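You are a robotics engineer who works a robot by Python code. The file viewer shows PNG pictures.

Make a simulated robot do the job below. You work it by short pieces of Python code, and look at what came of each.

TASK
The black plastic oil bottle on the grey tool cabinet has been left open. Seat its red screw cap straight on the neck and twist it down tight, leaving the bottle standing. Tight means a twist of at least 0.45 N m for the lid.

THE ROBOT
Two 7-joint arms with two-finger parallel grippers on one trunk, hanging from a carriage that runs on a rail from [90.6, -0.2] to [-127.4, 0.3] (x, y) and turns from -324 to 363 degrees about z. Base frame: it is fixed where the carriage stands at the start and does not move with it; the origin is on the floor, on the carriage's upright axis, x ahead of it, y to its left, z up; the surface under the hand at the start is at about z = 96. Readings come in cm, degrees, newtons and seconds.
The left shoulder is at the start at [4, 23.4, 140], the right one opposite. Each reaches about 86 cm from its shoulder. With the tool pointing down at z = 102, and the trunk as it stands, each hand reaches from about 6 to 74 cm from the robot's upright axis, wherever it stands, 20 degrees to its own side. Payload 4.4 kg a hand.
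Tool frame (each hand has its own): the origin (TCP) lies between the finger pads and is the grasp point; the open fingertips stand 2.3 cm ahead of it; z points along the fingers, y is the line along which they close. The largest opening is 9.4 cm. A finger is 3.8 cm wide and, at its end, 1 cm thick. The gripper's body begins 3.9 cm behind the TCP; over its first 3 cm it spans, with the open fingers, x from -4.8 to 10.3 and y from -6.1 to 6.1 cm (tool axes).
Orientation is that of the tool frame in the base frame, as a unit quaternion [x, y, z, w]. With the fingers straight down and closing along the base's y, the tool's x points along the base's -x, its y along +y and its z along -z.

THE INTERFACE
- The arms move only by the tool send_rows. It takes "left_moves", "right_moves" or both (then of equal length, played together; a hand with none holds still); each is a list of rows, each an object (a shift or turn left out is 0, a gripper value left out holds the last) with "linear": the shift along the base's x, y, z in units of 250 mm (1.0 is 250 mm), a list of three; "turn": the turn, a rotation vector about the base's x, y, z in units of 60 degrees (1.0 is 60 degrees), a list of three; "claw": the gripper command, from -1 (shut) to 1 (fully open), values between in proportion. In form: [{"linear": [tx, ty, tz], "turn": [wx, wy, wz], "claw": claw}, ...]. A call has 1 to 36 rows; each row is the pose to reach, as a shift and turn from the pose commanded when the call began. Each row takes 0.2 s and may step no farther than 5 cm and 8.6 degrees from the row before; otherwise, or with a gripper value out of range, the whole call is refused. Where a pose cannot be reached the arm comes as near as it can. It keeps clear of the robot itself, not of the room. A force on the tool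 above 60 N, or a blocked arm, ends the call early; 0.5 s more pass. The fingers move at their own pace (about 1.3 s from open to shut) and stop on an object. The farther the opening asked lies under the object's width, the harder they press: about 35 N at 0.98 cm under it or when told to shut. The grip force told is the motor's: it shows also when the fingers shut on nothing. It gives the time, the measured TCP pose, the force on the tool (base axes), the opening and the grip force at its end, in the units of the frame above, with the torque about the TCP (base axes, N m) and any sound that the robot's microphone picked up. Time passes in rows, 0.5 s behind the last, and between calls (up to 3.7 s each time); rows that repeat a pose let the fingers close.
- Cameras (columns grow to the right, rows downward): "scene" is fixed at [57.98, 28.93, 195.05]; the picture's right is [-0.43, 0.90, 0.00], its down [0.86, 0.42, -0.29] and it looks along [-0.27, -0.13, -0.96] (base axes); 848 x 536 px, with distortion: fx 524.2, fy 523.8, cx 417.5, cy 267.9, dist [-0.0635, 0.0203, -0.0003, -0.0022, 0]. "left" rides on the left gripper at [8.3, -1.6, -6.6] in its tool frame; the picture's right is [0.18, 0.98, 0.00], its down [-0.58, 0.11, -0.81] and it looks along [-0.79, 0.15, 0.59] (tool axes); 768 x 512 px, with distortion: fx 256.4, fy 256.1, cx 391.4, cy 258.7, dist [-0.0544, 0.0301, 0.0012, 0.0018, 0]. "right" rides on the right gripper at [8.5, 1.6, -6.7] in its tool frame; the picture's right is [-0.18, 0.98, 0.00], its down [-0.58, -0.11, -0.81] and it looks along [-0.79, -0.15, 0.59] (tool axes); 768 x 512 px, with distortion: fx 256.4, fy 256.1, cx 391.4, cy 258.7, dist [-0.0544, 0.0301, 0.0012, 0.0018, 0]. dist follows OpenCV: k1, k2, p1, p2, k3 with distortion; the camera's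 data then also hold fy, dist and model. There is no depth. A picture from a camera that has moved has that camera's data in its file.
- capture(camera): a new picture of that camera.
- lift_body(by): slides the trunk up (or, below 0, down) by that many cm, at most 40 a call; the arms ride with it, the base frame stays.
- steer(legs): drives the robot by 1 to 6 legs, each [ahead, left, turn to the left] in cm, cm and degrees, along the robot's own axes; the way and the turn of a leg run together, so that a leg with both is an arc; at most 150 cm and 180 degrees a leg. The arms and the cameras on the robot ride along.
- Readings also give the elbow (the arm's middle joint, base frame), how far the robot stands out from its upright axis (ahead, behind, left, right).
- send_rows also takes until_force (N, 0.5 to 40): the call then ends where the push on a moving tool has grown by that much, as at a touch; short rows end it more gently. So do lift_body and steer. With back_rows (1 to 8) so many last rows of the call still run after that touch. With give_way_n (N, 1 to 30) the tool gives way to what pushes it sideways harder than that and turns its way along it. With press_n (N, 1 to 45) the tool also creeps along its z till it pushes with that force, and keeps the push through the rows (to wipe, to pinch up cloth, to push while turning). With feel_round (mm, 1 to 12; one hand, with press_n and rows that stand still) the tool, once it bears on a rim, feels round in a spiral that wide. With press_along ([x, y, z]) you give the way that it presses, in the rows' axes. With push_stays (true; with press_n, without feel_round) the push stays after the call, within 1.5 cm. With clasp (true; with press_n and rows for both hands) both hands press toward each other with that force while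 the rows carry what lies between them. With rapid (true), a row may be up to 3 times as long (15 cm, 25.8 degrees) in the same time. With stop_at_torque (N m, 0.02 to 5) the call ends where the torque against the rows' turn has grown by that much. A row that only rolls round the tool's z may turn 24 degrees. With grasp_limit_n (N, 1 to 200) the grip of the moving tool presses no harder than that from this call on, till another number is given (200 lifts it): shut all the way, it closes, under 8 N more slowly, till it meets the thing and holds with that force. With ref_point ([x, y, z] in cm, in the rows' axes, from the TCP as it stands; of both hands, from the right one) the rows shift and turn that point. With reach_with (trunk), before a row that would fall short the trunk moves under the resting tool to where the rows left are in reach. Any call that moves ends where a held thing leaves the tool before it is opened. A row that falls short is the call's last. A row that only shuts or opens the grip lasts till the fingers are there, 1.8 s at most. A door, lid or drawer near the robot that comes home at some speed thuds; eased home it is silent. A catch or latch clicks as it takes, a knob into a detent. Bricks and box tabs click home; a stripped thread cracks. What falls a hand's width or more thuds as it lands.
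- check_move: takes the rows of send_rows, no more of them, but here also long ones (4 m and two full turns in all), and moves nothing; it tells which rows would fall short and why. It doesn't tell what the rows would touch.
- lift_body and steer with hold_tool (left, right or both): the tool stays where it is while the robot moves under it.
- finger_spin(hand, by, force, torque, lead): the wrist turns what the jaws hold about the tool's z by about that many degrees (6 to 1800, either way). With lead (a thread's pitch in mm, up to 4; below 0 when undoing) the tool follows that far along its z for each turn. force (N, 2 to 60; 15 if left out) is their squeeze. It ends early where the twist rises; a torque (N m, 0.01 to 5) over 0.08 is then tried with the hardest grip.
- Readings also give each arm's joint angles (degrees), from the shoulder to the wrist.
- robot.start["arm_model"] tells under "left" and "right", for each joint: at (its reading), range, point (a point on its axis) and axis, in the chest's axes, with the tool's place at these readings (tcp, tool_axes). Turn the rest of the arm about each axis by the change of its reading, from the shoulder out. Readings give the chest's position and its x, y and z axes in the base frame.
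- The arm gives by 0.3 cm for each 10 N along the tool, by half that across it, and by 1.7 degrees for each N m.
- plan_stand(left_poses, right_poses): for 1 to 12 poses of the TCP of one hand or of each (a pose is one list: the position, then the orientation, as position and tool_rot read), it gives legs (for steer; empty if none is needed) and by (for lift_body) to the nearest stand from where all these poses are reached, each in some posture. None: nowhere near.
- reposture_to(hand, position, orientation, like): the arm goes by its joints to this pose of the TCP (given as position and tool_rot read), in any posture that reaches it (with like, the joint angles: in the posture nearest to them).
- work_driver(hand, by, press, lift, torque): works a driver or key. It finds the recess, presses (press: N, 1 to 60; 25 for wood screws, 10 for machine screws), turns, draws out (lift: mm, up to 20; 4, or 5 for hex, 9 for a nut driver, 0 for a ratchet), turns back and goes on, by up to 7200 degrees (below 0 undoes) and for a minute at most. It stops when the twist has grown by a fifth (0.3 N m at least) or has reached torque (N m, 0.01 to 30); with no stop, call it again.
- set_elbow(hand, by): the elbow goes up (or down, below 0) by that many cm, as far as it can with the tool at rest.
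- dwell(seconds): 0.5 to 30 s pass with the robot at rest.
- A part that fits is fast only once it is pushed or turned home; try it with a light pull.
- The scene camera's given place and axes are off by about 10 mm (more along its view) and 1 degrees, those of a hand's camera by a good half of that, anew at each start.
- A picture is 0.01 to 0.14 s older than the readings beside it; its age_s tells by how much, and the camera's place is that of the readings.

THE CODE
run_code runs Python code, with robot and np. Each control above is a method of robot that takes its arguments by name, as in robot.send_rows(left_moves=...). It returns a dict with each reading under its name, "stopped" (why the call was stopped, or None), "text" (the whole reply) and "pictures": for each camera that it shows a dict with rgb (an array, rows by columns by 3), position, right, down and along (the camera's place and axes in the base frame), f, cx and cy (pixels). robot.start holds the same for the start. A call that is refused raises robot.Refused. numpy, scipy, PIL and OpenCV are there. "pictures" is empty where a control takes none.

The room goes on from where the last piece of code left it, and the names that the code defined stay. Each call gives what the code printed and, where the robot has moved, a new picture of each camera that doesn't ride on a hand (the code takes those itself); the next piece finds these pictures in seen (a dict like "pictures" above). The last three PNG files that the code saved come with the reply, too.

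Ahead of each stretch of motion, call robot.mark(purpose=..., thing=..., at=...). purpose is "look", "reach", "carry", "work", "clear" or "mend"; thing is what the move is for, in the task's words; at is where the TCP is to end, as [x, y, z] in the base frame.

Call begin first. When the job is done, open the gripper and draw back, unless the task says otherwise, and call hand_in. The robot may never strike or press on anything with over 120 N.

Request:
begin()

```text
The code runs in /workdir/runs/start0.
time: 0.0
left_position: [25.47, 28.26, 99.92]
left_tool_rot: [0.0, 1.0, -0.001, 0.0]
left_ft_force: [0.8, 0.1, -0.2]
left_wrist_torque: [-0.01, 0.0, -0.01]
left_grip_width: 9.39
left_grasp_force: 0.0
left_joint angles: [-18.7, 21.4, -2.7, 135.9, 21.1, -113.5, 18.6]
left_elbow: [-4.11, 36.64, 105.88]
right_position: [50.24, 5.12, 142.38]
right_tool_rot: [0.0, 1.0, 0.0, 0.001]
right_ft_force: [-0.1, -0.1, -0.4]
right_wrist_torque: [0.02, -0.01, 0.0]
right_grip_width: 9.39
right_grasp_force: 0.0
right_joint angles: [99.2, 5.3, -71.5, 80.7, -83.6, 110.4, -102.0]
right_elbow: [41.13, -23.9, 146.83]
trunk travel left (down, up): [-53.7, 23.3]
robot x, y, heading: [0.31, -0.09, -0.1]
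stands out: [55.1, 11.7, 43.9, 31.3]
chest position: [0.11, 0.03, 139.97]
chest axes: [[1.0, 0.0, 0.0], [0.0, 1.0, 0.0], [0.0, 0.0, 1.0]]
at 0 s; pictures: scene
```

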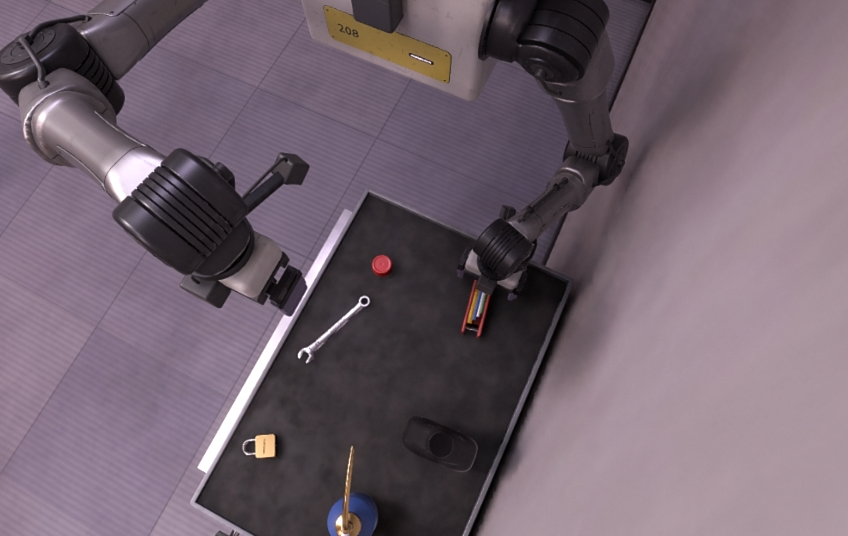

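```python
import cv2, json
from PIL import Image
print(robot.start.keys())
print(robot.start['text'])
print(json.dumps(robot.start['arm_model'],default=str))
P={}
for c in ['scene','left','right']:
    r=robot.capture(camera=c)
    p=r['pictures'][c]; P[c]=p
    print(c,{k:v for k,v in p.items() if k!='rgb'})
    Image.fromarray(p['rgb']).resize((p['rgb'].shape[1]*2,p['rgb'].shape[0]*2),Image.LANCZOS).save(c+'0.png')
```

```text
dict_keys(['stopped', 'text', 'time', 'left_position', 'left_tool_rot', 'left_ft_force', 'left_wrist_torque', 'left_grip_width', 'left_grasp_force', 'left_joint angles', 'left_elbow', 'right_position', 'right_tool_rot', 'right_ft_force', 'right_wrist_torque', 'right_grip_width', 'right_grasp_force', 'right_joint angles', 'right_elbow', 'trunk travel left (down, up)', 'robot x, y, heading', 'stands out', 'chest position', 'chest axes', 'pictures', 'arm_model'])
time: 0.0
left_position: [25.47, 28.26, 99.92]
left_tool_rot: [0.0, 1.0, -0.001, 0.0]
left_ft_force: [0.8, 0.1, -0.2]
left_wrist_torque: [-0.01, 0.0, -0.01]
left_grip_width: 9.39
left_grasp_force: 0.0
left_joint angles: [-18.7, 21.4, -2.7, 135.9, 21.1, -113.5, 18.6]
left_elbow: [-4.11, 36.64, 105.88]
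right_position: [50.24, 5.12, 142.38]
right_tool_rot: [0.0, 1.0, 0.0, 0.001]
right_ft_force: [-0.1, -0.1, -0.4]
right_wrist_torque: [0.02, -0.01, 0.0]
right_grip_width: 9.39
right_grasp_force: 0.0
right_joint angles: [99.2, 5.3, -71.5, 80.7, -83.6, 110.4, -102.0]
right_elbow: [41.13, -23.9, 146.83]
trunk travel left (down, up): [-53.7, 23.3]
robot x, y, heading: [0.31, -0.09, -0.1]
stands out: [55.1, 11.7, 43.9, 31.3]
chest position: [0.11, 0.03, 139.97]
chest axes: [[1.0, 0.0, 0.0], [0.0, 1.0, 0.0], [0.0, 0.0, 1.0]]
{"left": {"at": [-18.73, 21.36, -2.69, 135.87, 21.06, -113.5, 18.56], "range": [[-66.0, 170.0], [-23.0, 147.0], [-147.0, 147.0], [2.0, 144.0], [-164.0, 164.0], [-115.0, 115.0], [-172.0, 172.0]], "point": [[4.0, 16.14, 0.0], [4.0, 23.43, 0.0], [0.64, 27.53, -9.91], [-4.26, 36.94, -34.08], [6.26, 34.59, -32.61], [25.5, 28.13, -23.79], [25.5, 28.13, -29.29]], "axis": [[0.0, -1.0, 0.0], [0.947, 0.0, -0.3211], [0.2991, -0.3641, 0.882], [-0.1613, -0.9303, -0.3294], [-0.8695, 0.2918, -0.3985], [-0.3182, -0.948, 0.0001], [0.0003, 0.0, 1.0]], "slides": [false, false, false, false, false, false, false], "tcp": [25.5, 28.13, -39.99], "tool_axes": [[-1.0, -0.0001, 0.0003], [-0.0001, 1.0, 0.0], [-0.0003, 0.0, -1.0]]}, "right": {"at": [99.16, 5.35, -71.53, 80.72, -83.64, 110.38, -101.96], "range": [[-66.0, 170.0], [-23.0, 147.0], [-147.0, 147.0], [2.0, 144.0], [-164.0, 164.0], [-115.0, 115.0], [-172.0, 172.0]], "point": [[4.0, -16.14, 0.0], [4.0, -23.44, 0.0], [15.04, -24.48, 1.78], [40.93, -23.97, 6.96], [45.97, -15.19, 10.91], [50.29, 5.11, 18.61], [50.29, 5.11, 13.11]], "axis": [[0.0, -1.0, 0.0], [0.1591, 0.0, -0.9873], [0.983, -0.0932, 0.1584], [-0.1801, -0.3154, 0.9317], [0.195, 0.917, 0.3481], [-0.9782, 0.2079, 0.0003], [-0.0003, 0.0, -1.0]], "slides": [false, false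, false, false, false, false, false], "tcp": [50.28, 5.11, 2.41], "tool_axes": [[-1.0, 0.0006, 0.0003], [0.0006, 1.0, 0.0], [-0.0003, 0.0, -1.0]]}}
scene {'position': array([ 57.98,  28.93, 195.05]), 'right': array([-0.4345,  0.9007,  0.    ]), 'down': array([ 0.8608,  0.4152, -0.2945]), 'along': array([-0.2652, -0.1279, -0.9557]), 'f': 524.2, 'cx': 417.5, 'cy': 267.9, 'fy': 523.8, 'dist': array([-0.0635,  0.0203, -0.0003, -0.0022,  0.    ]), 'model': 'radial', 'age_s': 0.089}
left {'position': array([ 17.36,  26.56, 106.57]), 'right': array([-0.1838,  0.983 ,  0.    ]), 'down': array([0.5812, 0.1086, 0.8065]), 'along': array([ 0.7928,  0.1483, -0.5912]), 'f': 256.4, 'cx': 391.4, 'cy': 258.7, 'fy': 256.1, 'dist': array([-0.0544,  0.0301,  0.0012,  0.0018,  0.    ]), 'model': 'radial', 'age_s': 0.093}
right {'position': array([ 41.91,   6.7 , 149.21]), 'right': array([1.837e-01, 9.830e-01, 4.000e-04]), 'down': array([ 0.5814, -0.109 ,  0.8063]), 'along': array([ 0.7927, -0.1479, -0.5914]), 'f': 256.4, 'cx': 391.4, 'cy': 258.7, 'fy': 256.1, 'dist': array([-0.0544,  0.0301,  0.0012,  0.0018,  0.    ]), 'model': 'radial', 'age_s': 0.075}
at 0 s; pictures: scene0.png, left0.png, right0.png
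```

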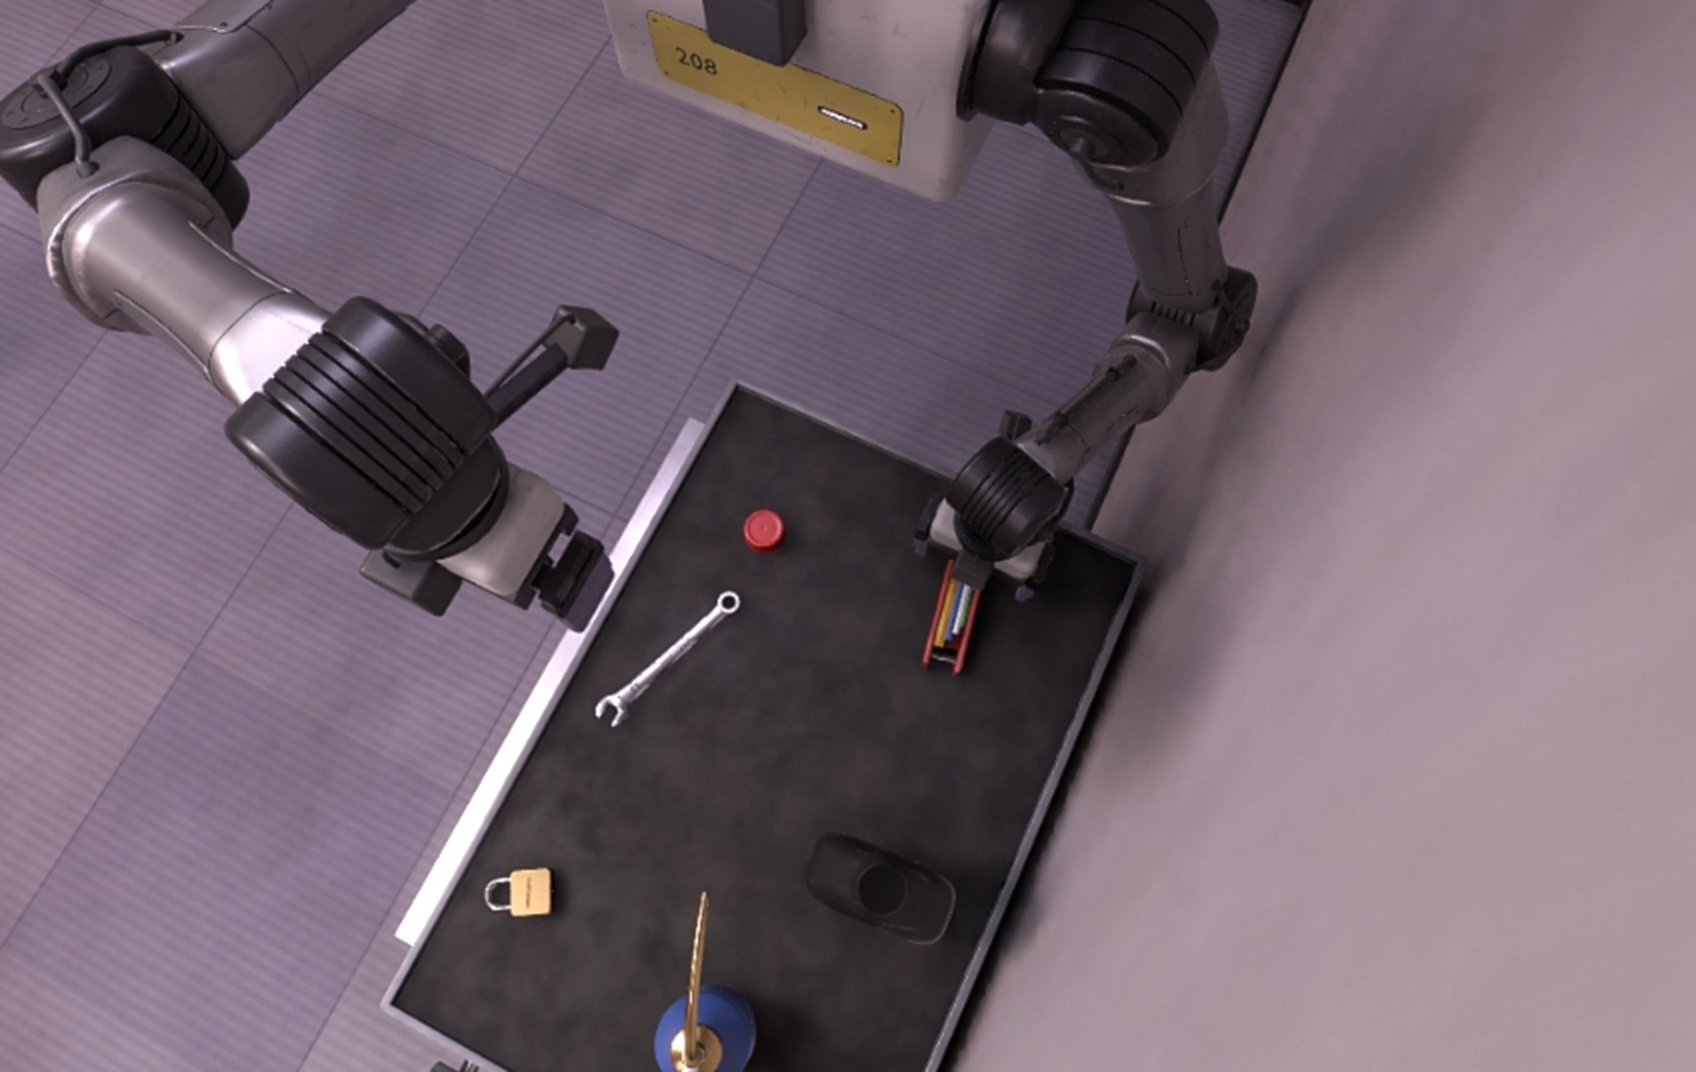

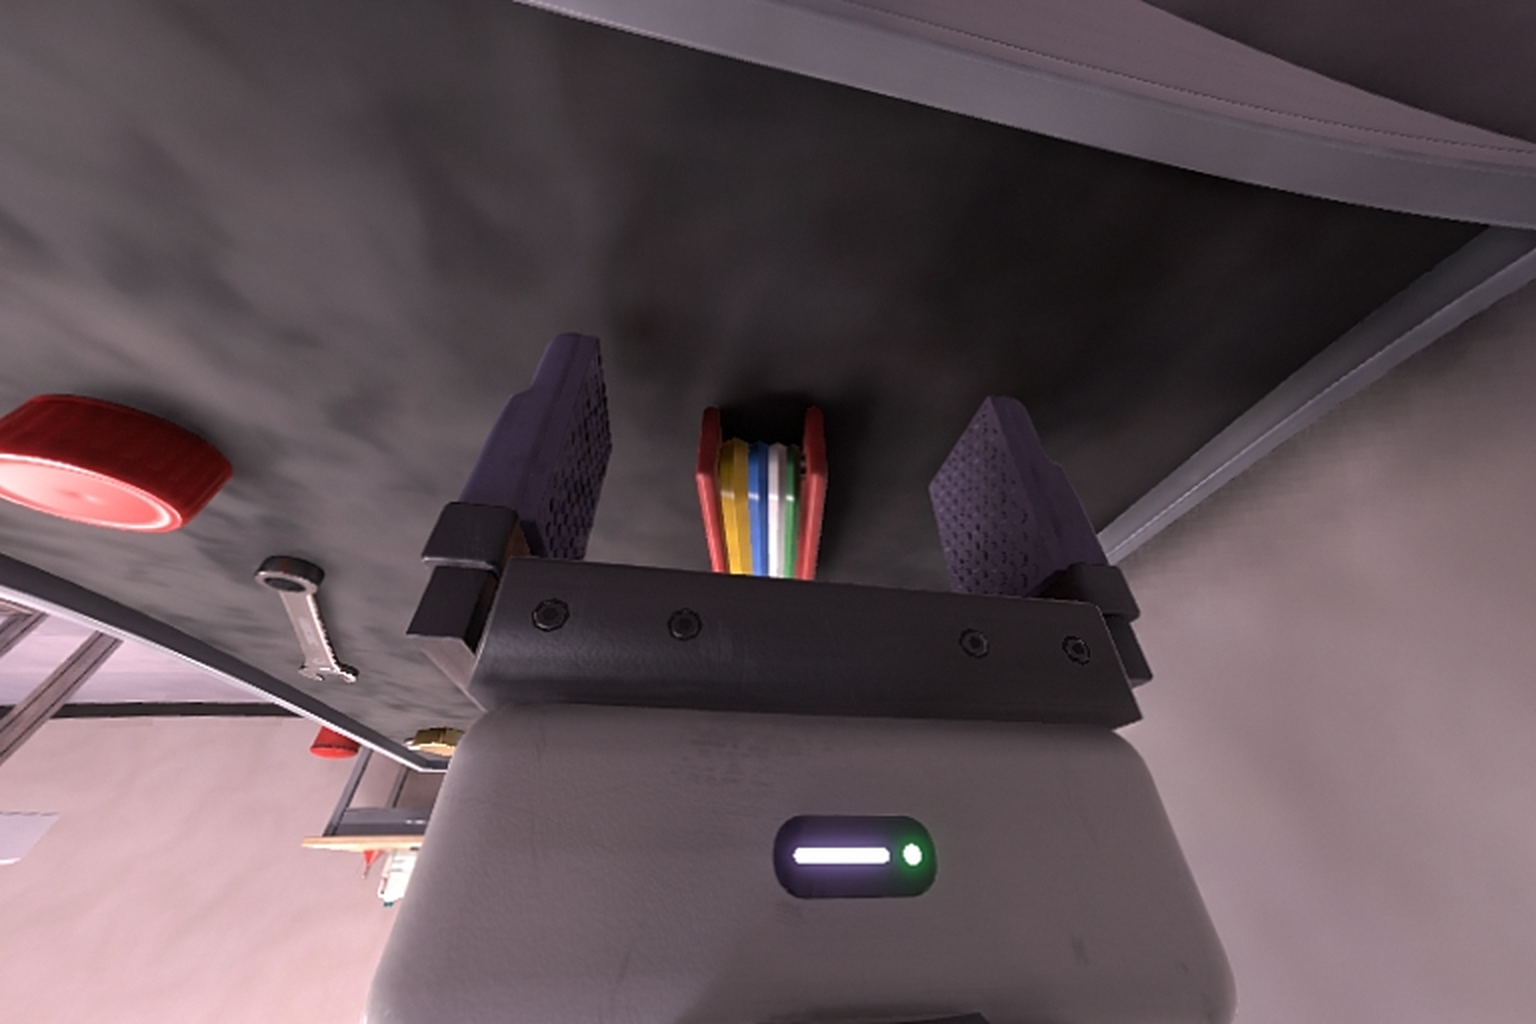

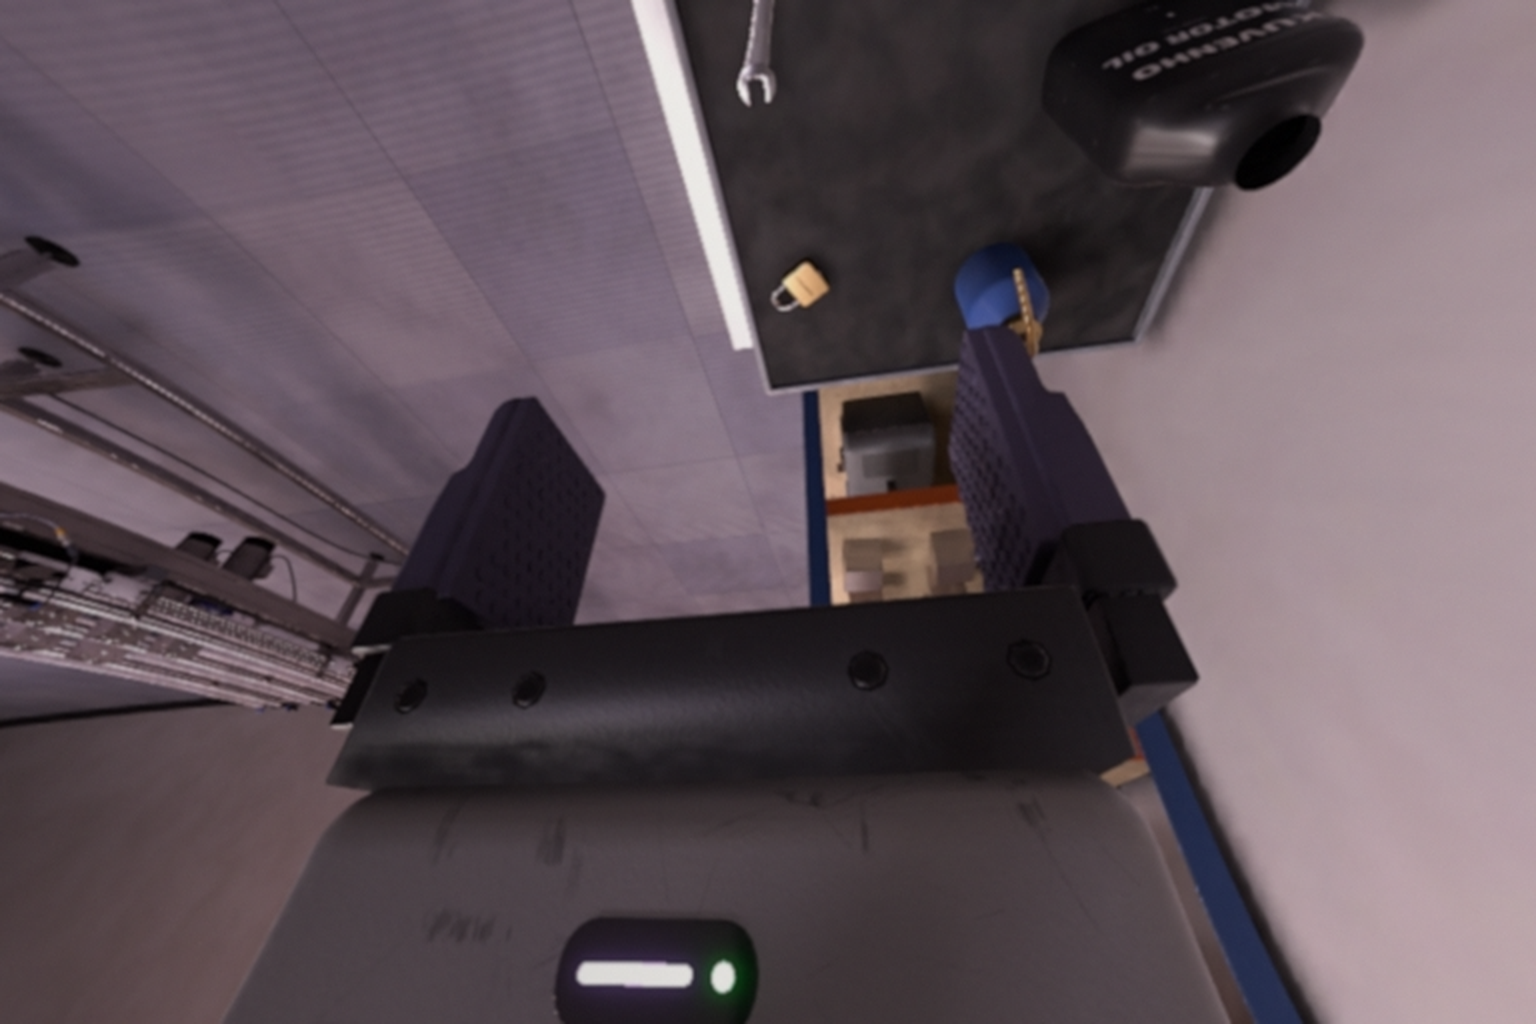

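```python
from scipy.spatial.transform import Rotation as Rot
def K(p): return np.array([[p['f'],0,p['cx']],[0,p.get('fy',p['f']),p['cy']],[0,0,1.]])
def RM(p): return np.array([p['right'],p['down'],p['along']])
def ray(p,u,v):
    x=cv2.undistortPointsIter(np.array([[[u,v]]],float),K(p),np.array(p['dist']),None,None,(3,100,1e-9))[0,0]
    d=RM(p).T@np.array([x[0],x[1],1]); return d/np.linalg.norm(d)
def onz(p,u,v,z):
    d=ray(p,u,v); o=np.array(p['position']); return o+d*(z-o[2])/d[2]
def proj(p,X):
    X=np.atleast_2d(np.array(X,float)); c=(X-p['position'])@RM(p).T
    return cv2.projectPoints(c,np.zeros(3),np.zeros(3),K(p),np.array(p['dist']))[0][:,0]
def tri(obs):
    A=np.zeros((3,3));b=np.zeros(3)
    for p,u,v in obs:
        d=ray(p,u,v);M=np.eye(3)-np.outer(d,d);A+=M;b+=M@p['position']
    X=np.linalg.solve(A,b)
    return X,[np.linalg.norm(np.cross(X-p['position'],ray(p,u,v))) for p,u,v in obs]
def crop(p,x0,y0,x1,y1,s,name,gamma=1.0,pts=None):
    im=p['rgb'][y0:y1,x0:x1].astype(float)/255
    im=(im**gamma*255).clip(0,255).astype(np.uint8)
    im=cv2.resize(im,None,fx=s,fy=s,interpolation=cv2.INTER_CUBIC)
    if pts is not None:
        for q in pts:
            cv2.circle(im,(int(round((q[0]-x0+.5)*s-.5)),int(round((q[1]-y0+.5)*s-.5))),1,(0,255,0),-1)
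    Image.fromarray(im).save(name)
np.set_printoptions(precision=2,suppress=True)
S=P['scene'];L=P['left'];R=P['right']
crop(S,385,395,505,495,9,'a.png',0.5)
crop(R,500,0,700,120,6,'b.png',0.5)
crop(S,360,245,405,290,16,'c.png',0.8)
print('cap',onz(S,381.5,263.5,98))
print('cap tri',tri([(S,381.5,263.5),(L,41,247)]))
print('neck',tri([(S,440.5,444.5),(R,638.5,75.5)]))
print('lock',tri([(S,265.5,445.5),(R,403,142)]))
print('wrench',tri([(S,306,352),(R,378,40)]))
print('ring',tri([(S,364,300.5),(L,144,290)]))
for u,v in [(368,191),(571,281),(191,501),(467,535)]: print(onz(S,u,v,97))
print(proj(S,[[25.47,28.26+5.2,97.6],[25.47,28.26-5.2,97.6]]))
```

```text
cap [33.28  9.26 98.  ]
cap tri (array([32.79,  8.8 , 97.05]), [np.float64(0.3493898375247508), np.float64(0.34938983752474495)])
neck (array([ 58.44,  33.11, 114.1 ]), [np.float64(0.17679190535075798), np.float64(0.17679190535076675)])
lock (array([73.63,  3.99, 91.38]), [np.float64(0.5254078199657253), np.float64(0.5254078199657288)])
wrench (array([54.5 ,  1.89, 88.53]), [np.float64(0.19173075965026015), np.float64(0.19173075965025885)])
ring (array([40.71,  8.82, 95.63]), [np.float64(0.35433203593810914), np.float64(0.35433203593810375)])
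[20.29 -0.52 97.  ]
[20.14 44.03 97.  ]
[86.53 -1.28 97.  ]
[70.3  44.37 97.  ]
[[511.52 281.29]
 [462.65 259.1 ]]
at 0 s; pictures: a.png, b.png, c.png
```

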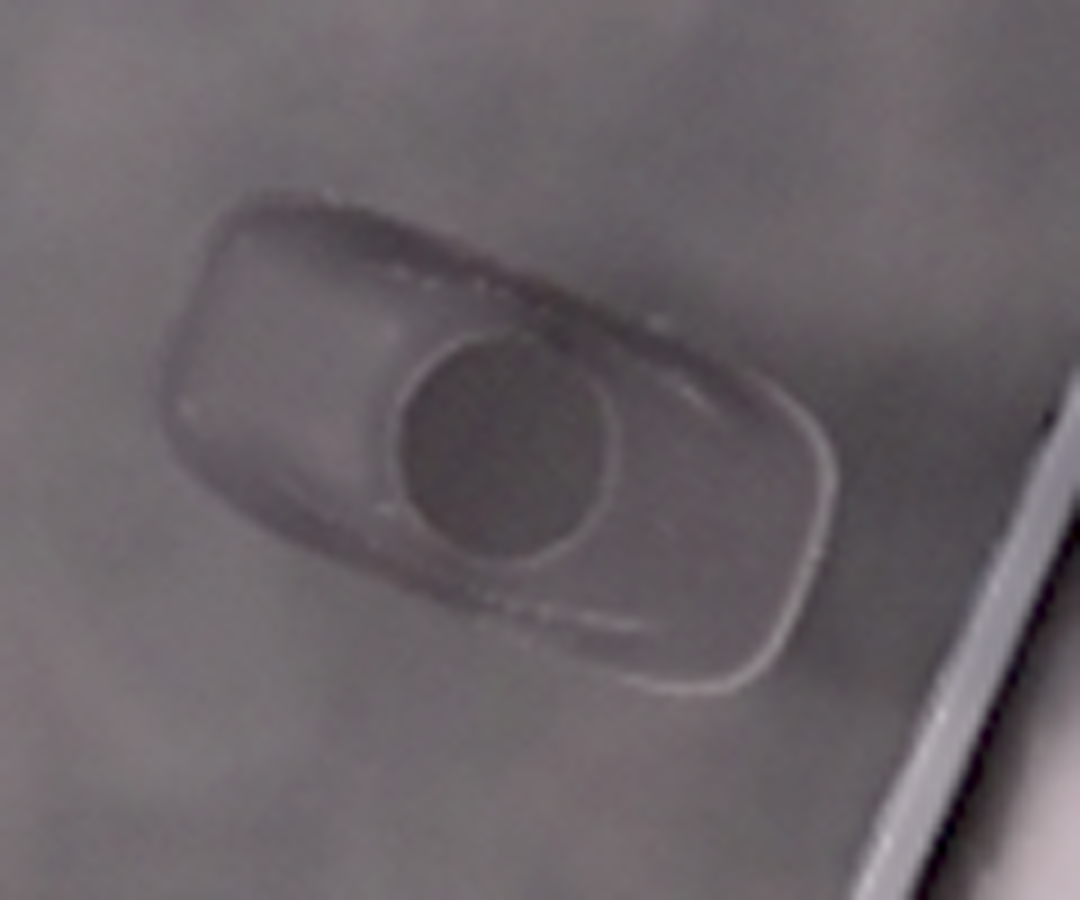

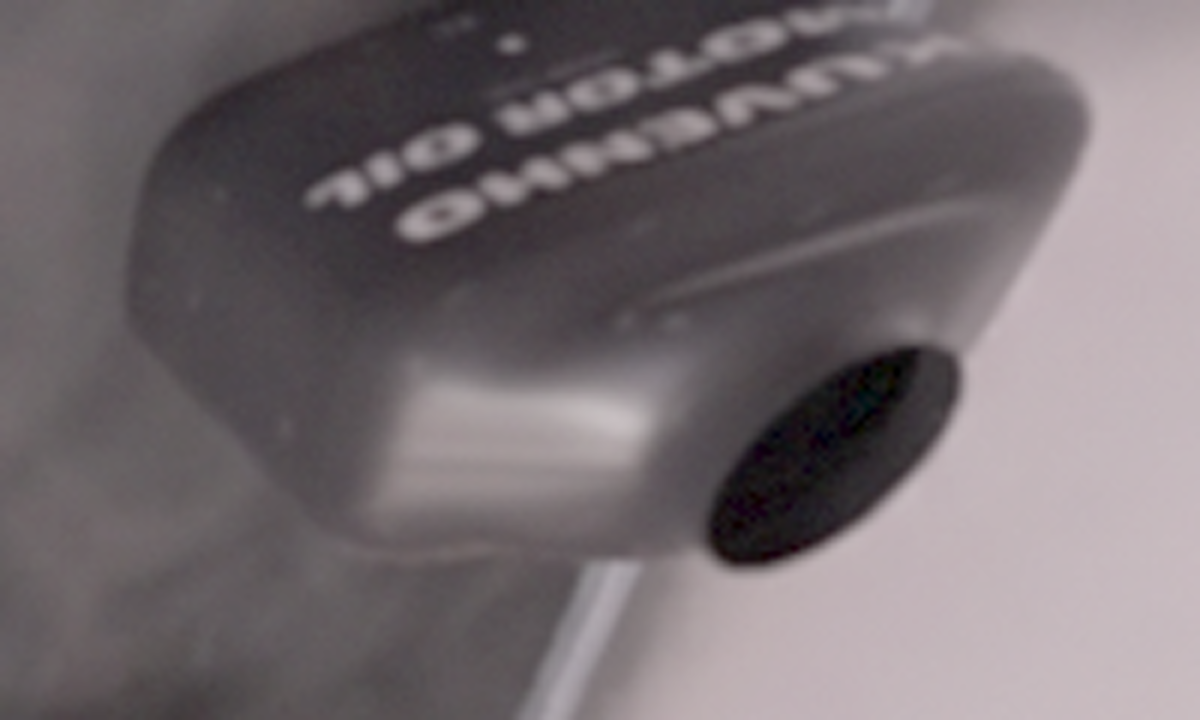

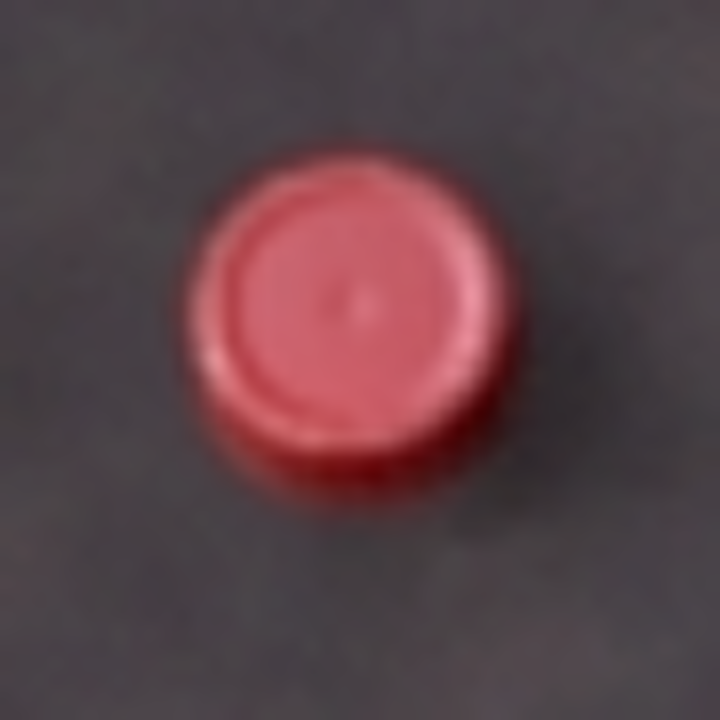

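```python
def gridcrop(p,x0,y0,x1,y1,s,gamma=0.7,step=10,pts=None):
    H,W=p['rgb'].shape[:2]
    pad=cv2.copyMakeBorder(p['rgb'],200,200,200,200,cv2.BORDER_CONSTANT)
    im=pad[y0+200:y1+200,x0+200:x1+200].astype(float)/255
    im=(im**gamma*255).clip(0,255).astype(np.uint8)
    im=cv2.resize(im,None,fx=s,fy=s,interpolation=cv2.INTER_CUBIC)
    for x in range((x0//step+1)*step,x1,step):
        X=int((x-x0+.5)*s); cv2.line(im,(X,0),(X,8),(255,255,0),1); cv2.putText(im,str(x),(X-12,20),0,0.4,(255,255,0),1)
        for y in range((y0//step+1)*step,y1,step):
            Y=int((y-y0+.5)*s); cv2.circle(im,(X,Y),1,(0,255,255),-1)
    for y in range((y0//step+1)*step,y1,step):
        Y=int((y-y0+.5)*s); cv2.line(im,(0,Y),(8,Y),(255,255,0),1); cv2.putText(im,str(y),(10,Y+4),0,0.4,(255,255,0),1)
    if pts is not None:
        for q in pts:
            if abs(q[0])<5000 and abs(q[1])<5000: cv2.circle(im,(int(round((q[0]-x0+.5)*s-.5)),int(round((q[1]-y0+.5)*s-.5))),1,(0,255,0),-1)
    return im
def tiles(items,name,half=25,s=10,cols=3,gamma=0.7):
    ims=[gridcrop(p,int(u)-half,int(v)-half,int(u)+half,int(v)+half,s,gamma) for p,u,v in items]
    while len(ims)%cols: ims.append(np.zeros_like(ims[0]))
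    Image.fromarray(np.vstack([np.hstack(ims[i:i+cols]) for i in range(0,len(ims),cols)])).save(name)
tiles([(S,364,300),(S,306,354),(S,260,446),(S,195,500),(S,352,455),(S,568,282)],'a.png')
tiles([(L,144,290),(L,164,335),(L,215,375),(R,378,40),(R,400,143),(R,386,194)],'b.png')
tiles([(S,512,290),(S,464,268),(R,509,145),(S,290,295),(L,743,115),(R,568,170)],'c.png')
```

```text
at 0 s; pictures: a.png, b.png, c.png
```

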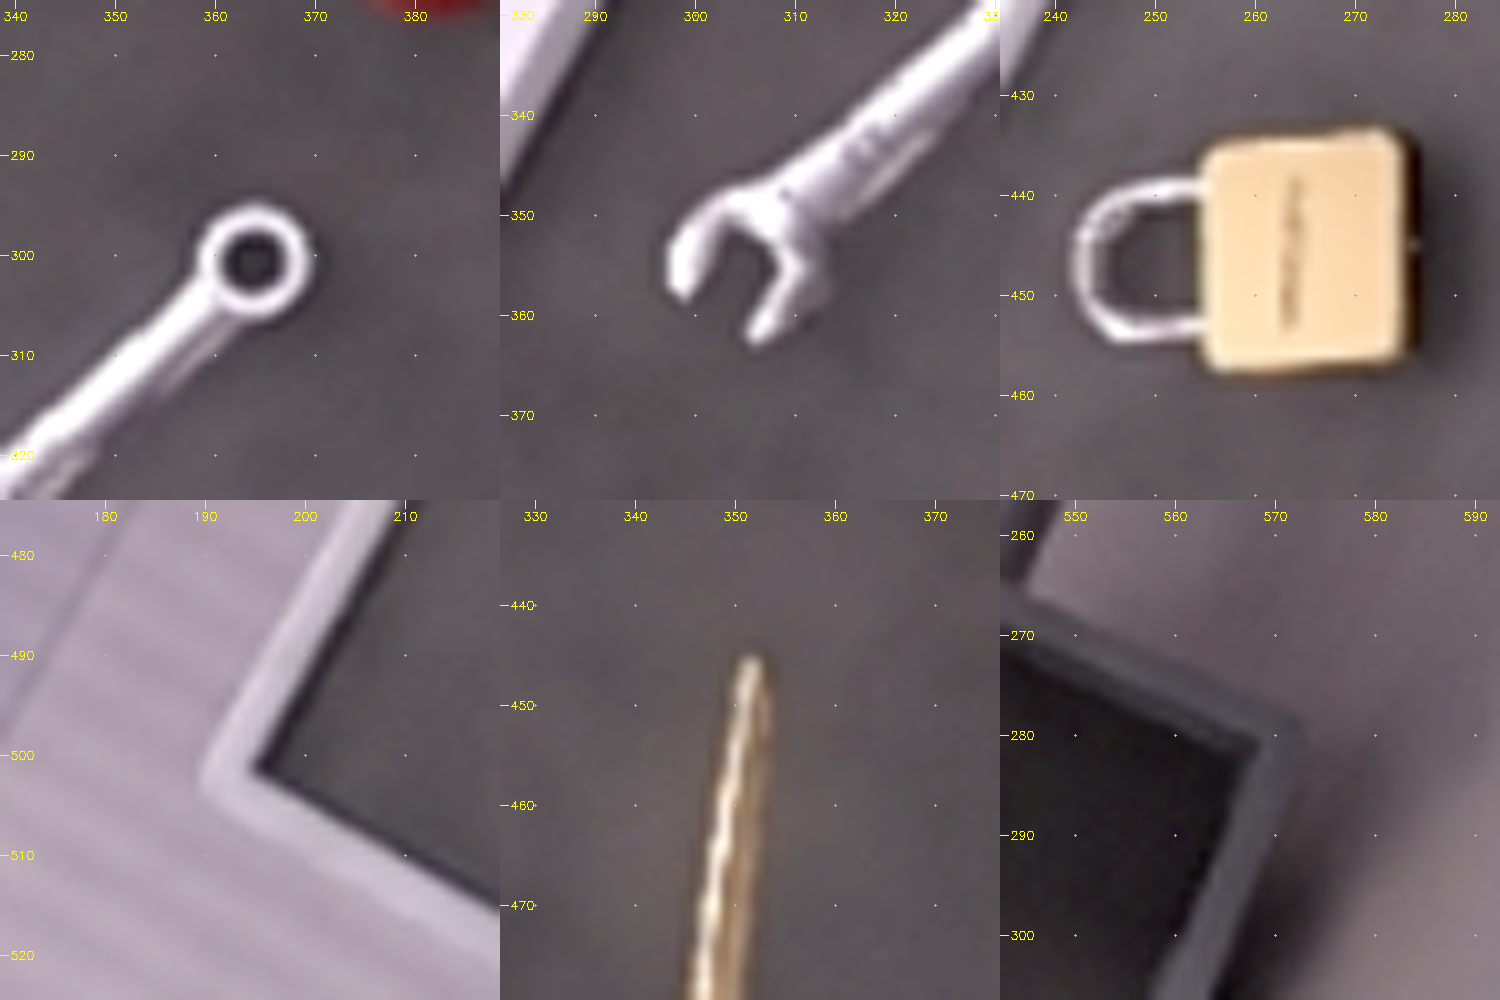

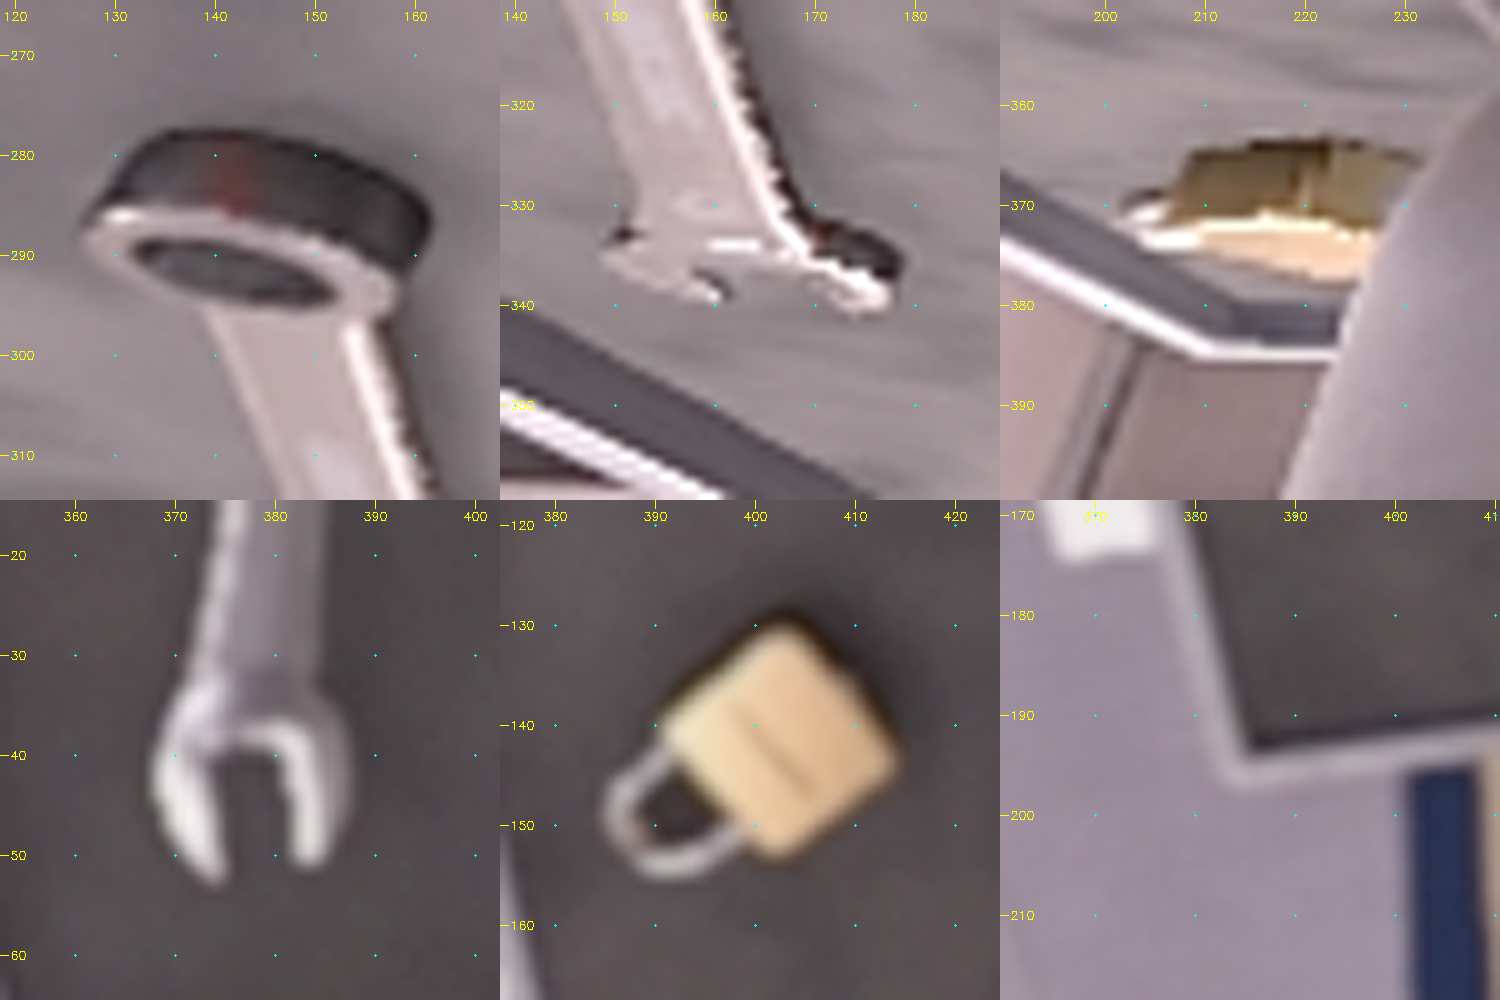

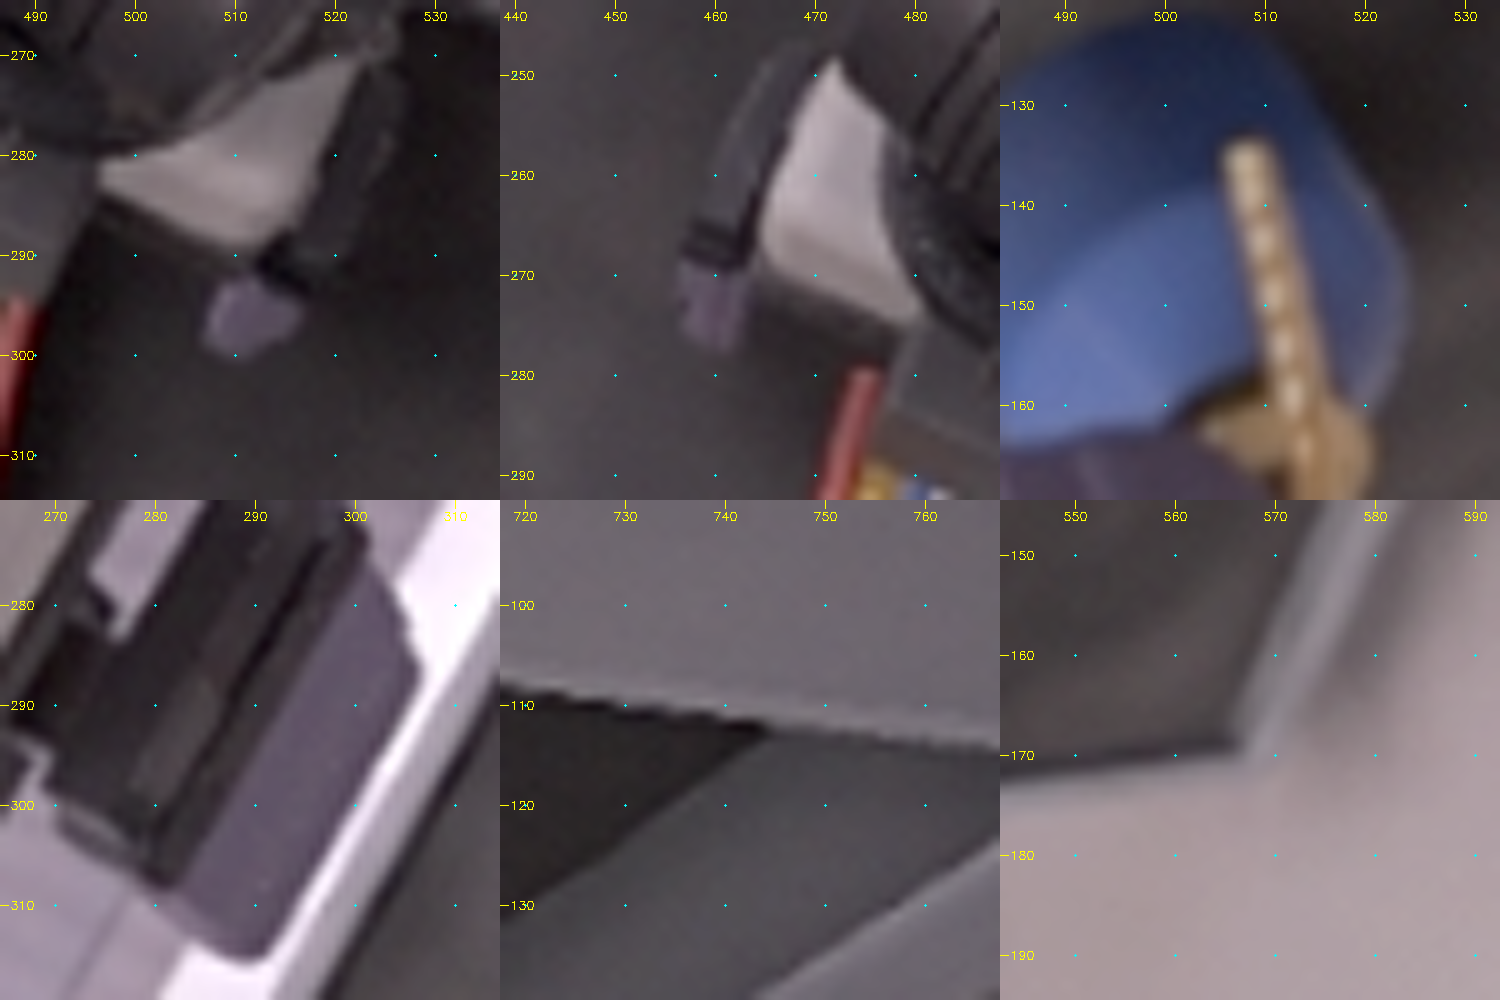

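```python
from scipy.optimize import least_squares
S['cam']='scene';L['cam']='left';R['cam']='right'
CAL={c:np.zeros(6) for c in ['scene','left','right']}
def cor(p,cal=None):
    c=(cal or CAL)[p['cam']]
    M=RM(p); U,_,Vt=np.linalg.svd(M); M=U@Vt
    q=dict(p); q['position']=np.array(p['position'])+M.T@c[:3]
    M2=Rot.from_rotvec(np.radians(c[3:])).as_matrix()@M
    q['right'],q['down'],q['along']=M2
    return q
OBS={'cap':[(S,381.6,263.5),(L,41.5,247.5)],
'ring':[(S,363.8,300.5),(L,142.3,291.3)],
'jaw1':[(S,298.7,358.5),(L,160.5,339.3),(R,374,52.5)],
'jaw2':[(S,306,362.7),(L,174.5,340.3),(R,383.3,51)],
'lock':[(S,264.6,445.6),(R,402.5,142),(L,220,374.3)],
'corner':[(S,192,502.7),(R,384.3,195.5),(L,210,384.8)],
'neck':[(S,440.8,444.3),(R,638.7,75.7)],
'spout':[(S,352,445.8),(R,508.3,134.3)],
'handle':[(S,197.5,467.5),(R,366.3,174.6)],
}
ZP={'jaw1':(96.4,0.5),'jaw2':(96.4,0.5),'ring':(96.8,0.5),'lock':(97.4,0.6),'corner':(97.2,0.6)}
FIX=[]  # (p,u,v,X,sigma)
def bundle(extra=None,verbose=True):
    names=list(OBS); cams=['scene','left','right']
    x0=np.concatenate([np.zeros(18)]+[tri(OBS[n])[0] for n in names])
    def f(x):
        cal={c:x[6*i:6*i+6] for i,c in enumerate(cams)}
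        r=list(cal['scene']/np.array([.7,.7,1.2,.7,.7,.7]))+list(cal['left']/np.array([.35,.35,.5,.4,.4,.4]))+list(cal['right']/np.array([.35,.35,.5,.4,.4,.4]))
        X={n:x[18+3*i:21+3*i] for i,n in enumerate(names)}
        cache={}
        def C(p):
            if id(p) not in cache: cache[id(p)]=cor(p,cal)
            return cache[id(p)]
        for n in names:
            for p,u,v in OBS[n]: r+=list((proj(C(p),X[n])[0]-[u,v])/0.7)
            if n in ZP: r.append((X[n][2]-ZP[n][0])/ZP[n][1])
        for p,u,v,Y,s in FIX: r+=list((proj(C(p),Y)[0]-[u,v])/s)
        if extra: r+=list(extra(C,X))
        return np.array(r)
    s=least_squares(f,x0)
    cov=np.linalg.inv(s.jac.T@s.jac); sd=np.sqrt(np.diag(cov))
    for i,c in enumerate(cams):
        CAL[c]=s.x[6*i:6*i+6]
        if verbose: print(c,CAL[c],sd[6*i:6*i+6])
    X={n:s.x[18+3*i:21+3*i] for i,n in enumerate(names)}
    if verbose:
        for i,n in enumerate(names): print(n,X[n],sd[18+3*i:21+3*i],[round(float(np.linalg.norm(proj(cor(p),X[n])[0]-[u,v])),1) for p,u,v in OBS[n]])
        print('cost',s.cost)
    return X
X=bundle()
Sc=cor(S)
print(proj(Sc,[[25.47+1.9,28.26+5.2,97.6],[25.47+1.9,28.26-5.2,97.6],[50.24+1.9,5.12+5.7,140.1],[50.24-1.9,5.12+5.7,140.1]]))
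for u,v in [(368,191),(573,279),(191,503),(469,535)]: print(onz(Sc,u,v,97.2))
for u,v in [(180,320),(805,600),(570,300),(440,595)]: print('body',onz(Sc,385+u/9-.5,395+v/9-.5,110))
print('wall floor',onz(Sc,655,0,8),onz(Sc,546,262,8))
```

```text
scene [-0.01 -0.47  0.7  -0.46  0.29 -0.68] [0.51 0.57 0.88 0.36 0.35 0.33]
left [-0.23  0.16 -0.73  0.06  0.14  0.15] [0.32 0.28 0.38 0.32 0.32 0.35]
right [ 0.36  0.16  0.26  0.25 -0.24 -0.41] [0.3  0.33 0.36 0.34 0.32 0.32]
cap [32.17  8.18 97.8 ] [0.4  0.45 0.26] [0.2, 0.0]
ring [40.02  8.16 96.55] [0.43 0.39 0.24] [0.3, 0.1]
jaw1 [55.14  2.02 96.28] [0.45 0.39 0.23] [0.2, 0.1, 0.1]
jaw2 [55.25  3.63 96.26] [0.45 0.39 0.23] [0.2, 0.0, 0.2]
lock [71.38  4.34 97.27] [0.52 0.4  0.26] [0.2, 0.3, 0.0]
corner [85.33 -2.53 96.98] [0.62 0.46 0.31] [0.3, 0.5, 0.1]
neck [ 57.65  31.73 117.03] [0.41 0.4  0.44] [0.4, 0.2]
spout [ 63.45  20.13 114.17] [0.44 0.35 0.42] [0.3, 0.2]
handle [80.93 -6.27 92.71] [0.64 0.5  0.64] [0.3, 0.5]
cost 6.104403074197049
[[511.47 295.55]
 [461.72 273.54]
 [291.5  312.04]
 [308.56 281.05]]
[19.17 -1.44 97.2 ]
[19.1  43.13 97.2 ]
[85.43 -2.61 97.2 ]
[69.26 43.04 97.2 ]
body [ 58.18  26.01 110.  ]
body [ 57.84  37.61 110.  ]
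body [ 55.03  31.95 110.  ]
body [ 60.38  31.96 110.  ]
wall floor [-158.34   46.12    8.  ] [-17.96  44.83   8.  ]
at 0 s; pictures: none, as the robot has not moved
```

```python
def Rdown(yaw):  # yaw 0: camera toward -x
    return Rot.from_euler('z',yaw,degrees=True)*Rot.from_quat([0,1,0,0])
def Rhold(tilt=0,yaw=0):
    M=np.array([[0,0,1],[1,0,0],[0,1,0]]).T
    return Rot.from_euler('z',yaw,degrees=True)*Rot.from_euler('x',-tilt,degrees=True)*Rot.from_matrix(M)
def pose(p,r): return [float(a) for a in p]+[float(a) for a in r.as_quat()]
r=robot.plan_stand(left_poses=[pose([32.2,8.2,98.5],Rdown(0)),pose([57.7,31.7,122],Rdown(0))],right_poses=[pose([57.8,28.7,104],Rhold()),pose([57.8,18,104],Rhold())])
print(r)
r=robot.plan_stand(right_poses=[pose([32.2,8.2,98.5],Rdown(0)),pose([57.7,31.7,122],Rdown(0))],left_poses=[pose([57.8,28.7,104],Rhold()),pose([57.8,18,104],Rhold())])
print(r)
r=robot.check_move(left_moves=[{'linear':[0,0,0.2]},{'linear':[6.7/25,-20/25,0.2]},{'linear':[6.7/25,-20/25,-0.05]},{'linear':[32/25,3.5/25,22/25]}])
print(r)
```

```text
{'stopped': None, 'text': 'legs: [[7.74, -0.02, 0.0], [0.0, 0.0, 15.0]]\nby: -20.0', 'legs': [[7.74, -0.02, 0.0], [0.0, 0.0, 15.0]], 'by': -20.0, 'pictures': {}}
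{'stopped': None, 'text': 'legs: [[37.74, -0.09, 0.0], [0.0, 0.0, 15.0]]\nby: 0.0', 'legs': [[37.74, -0.09, 0.0], [0.0, 0.0, 15.0]], 'by': 0.0, 'pictures': {}}
{'stopped': None, 'text': 'every row is in reach', 'every row is in reach': '', 'pictures': {}}
at 0 s; pictures: scene
```

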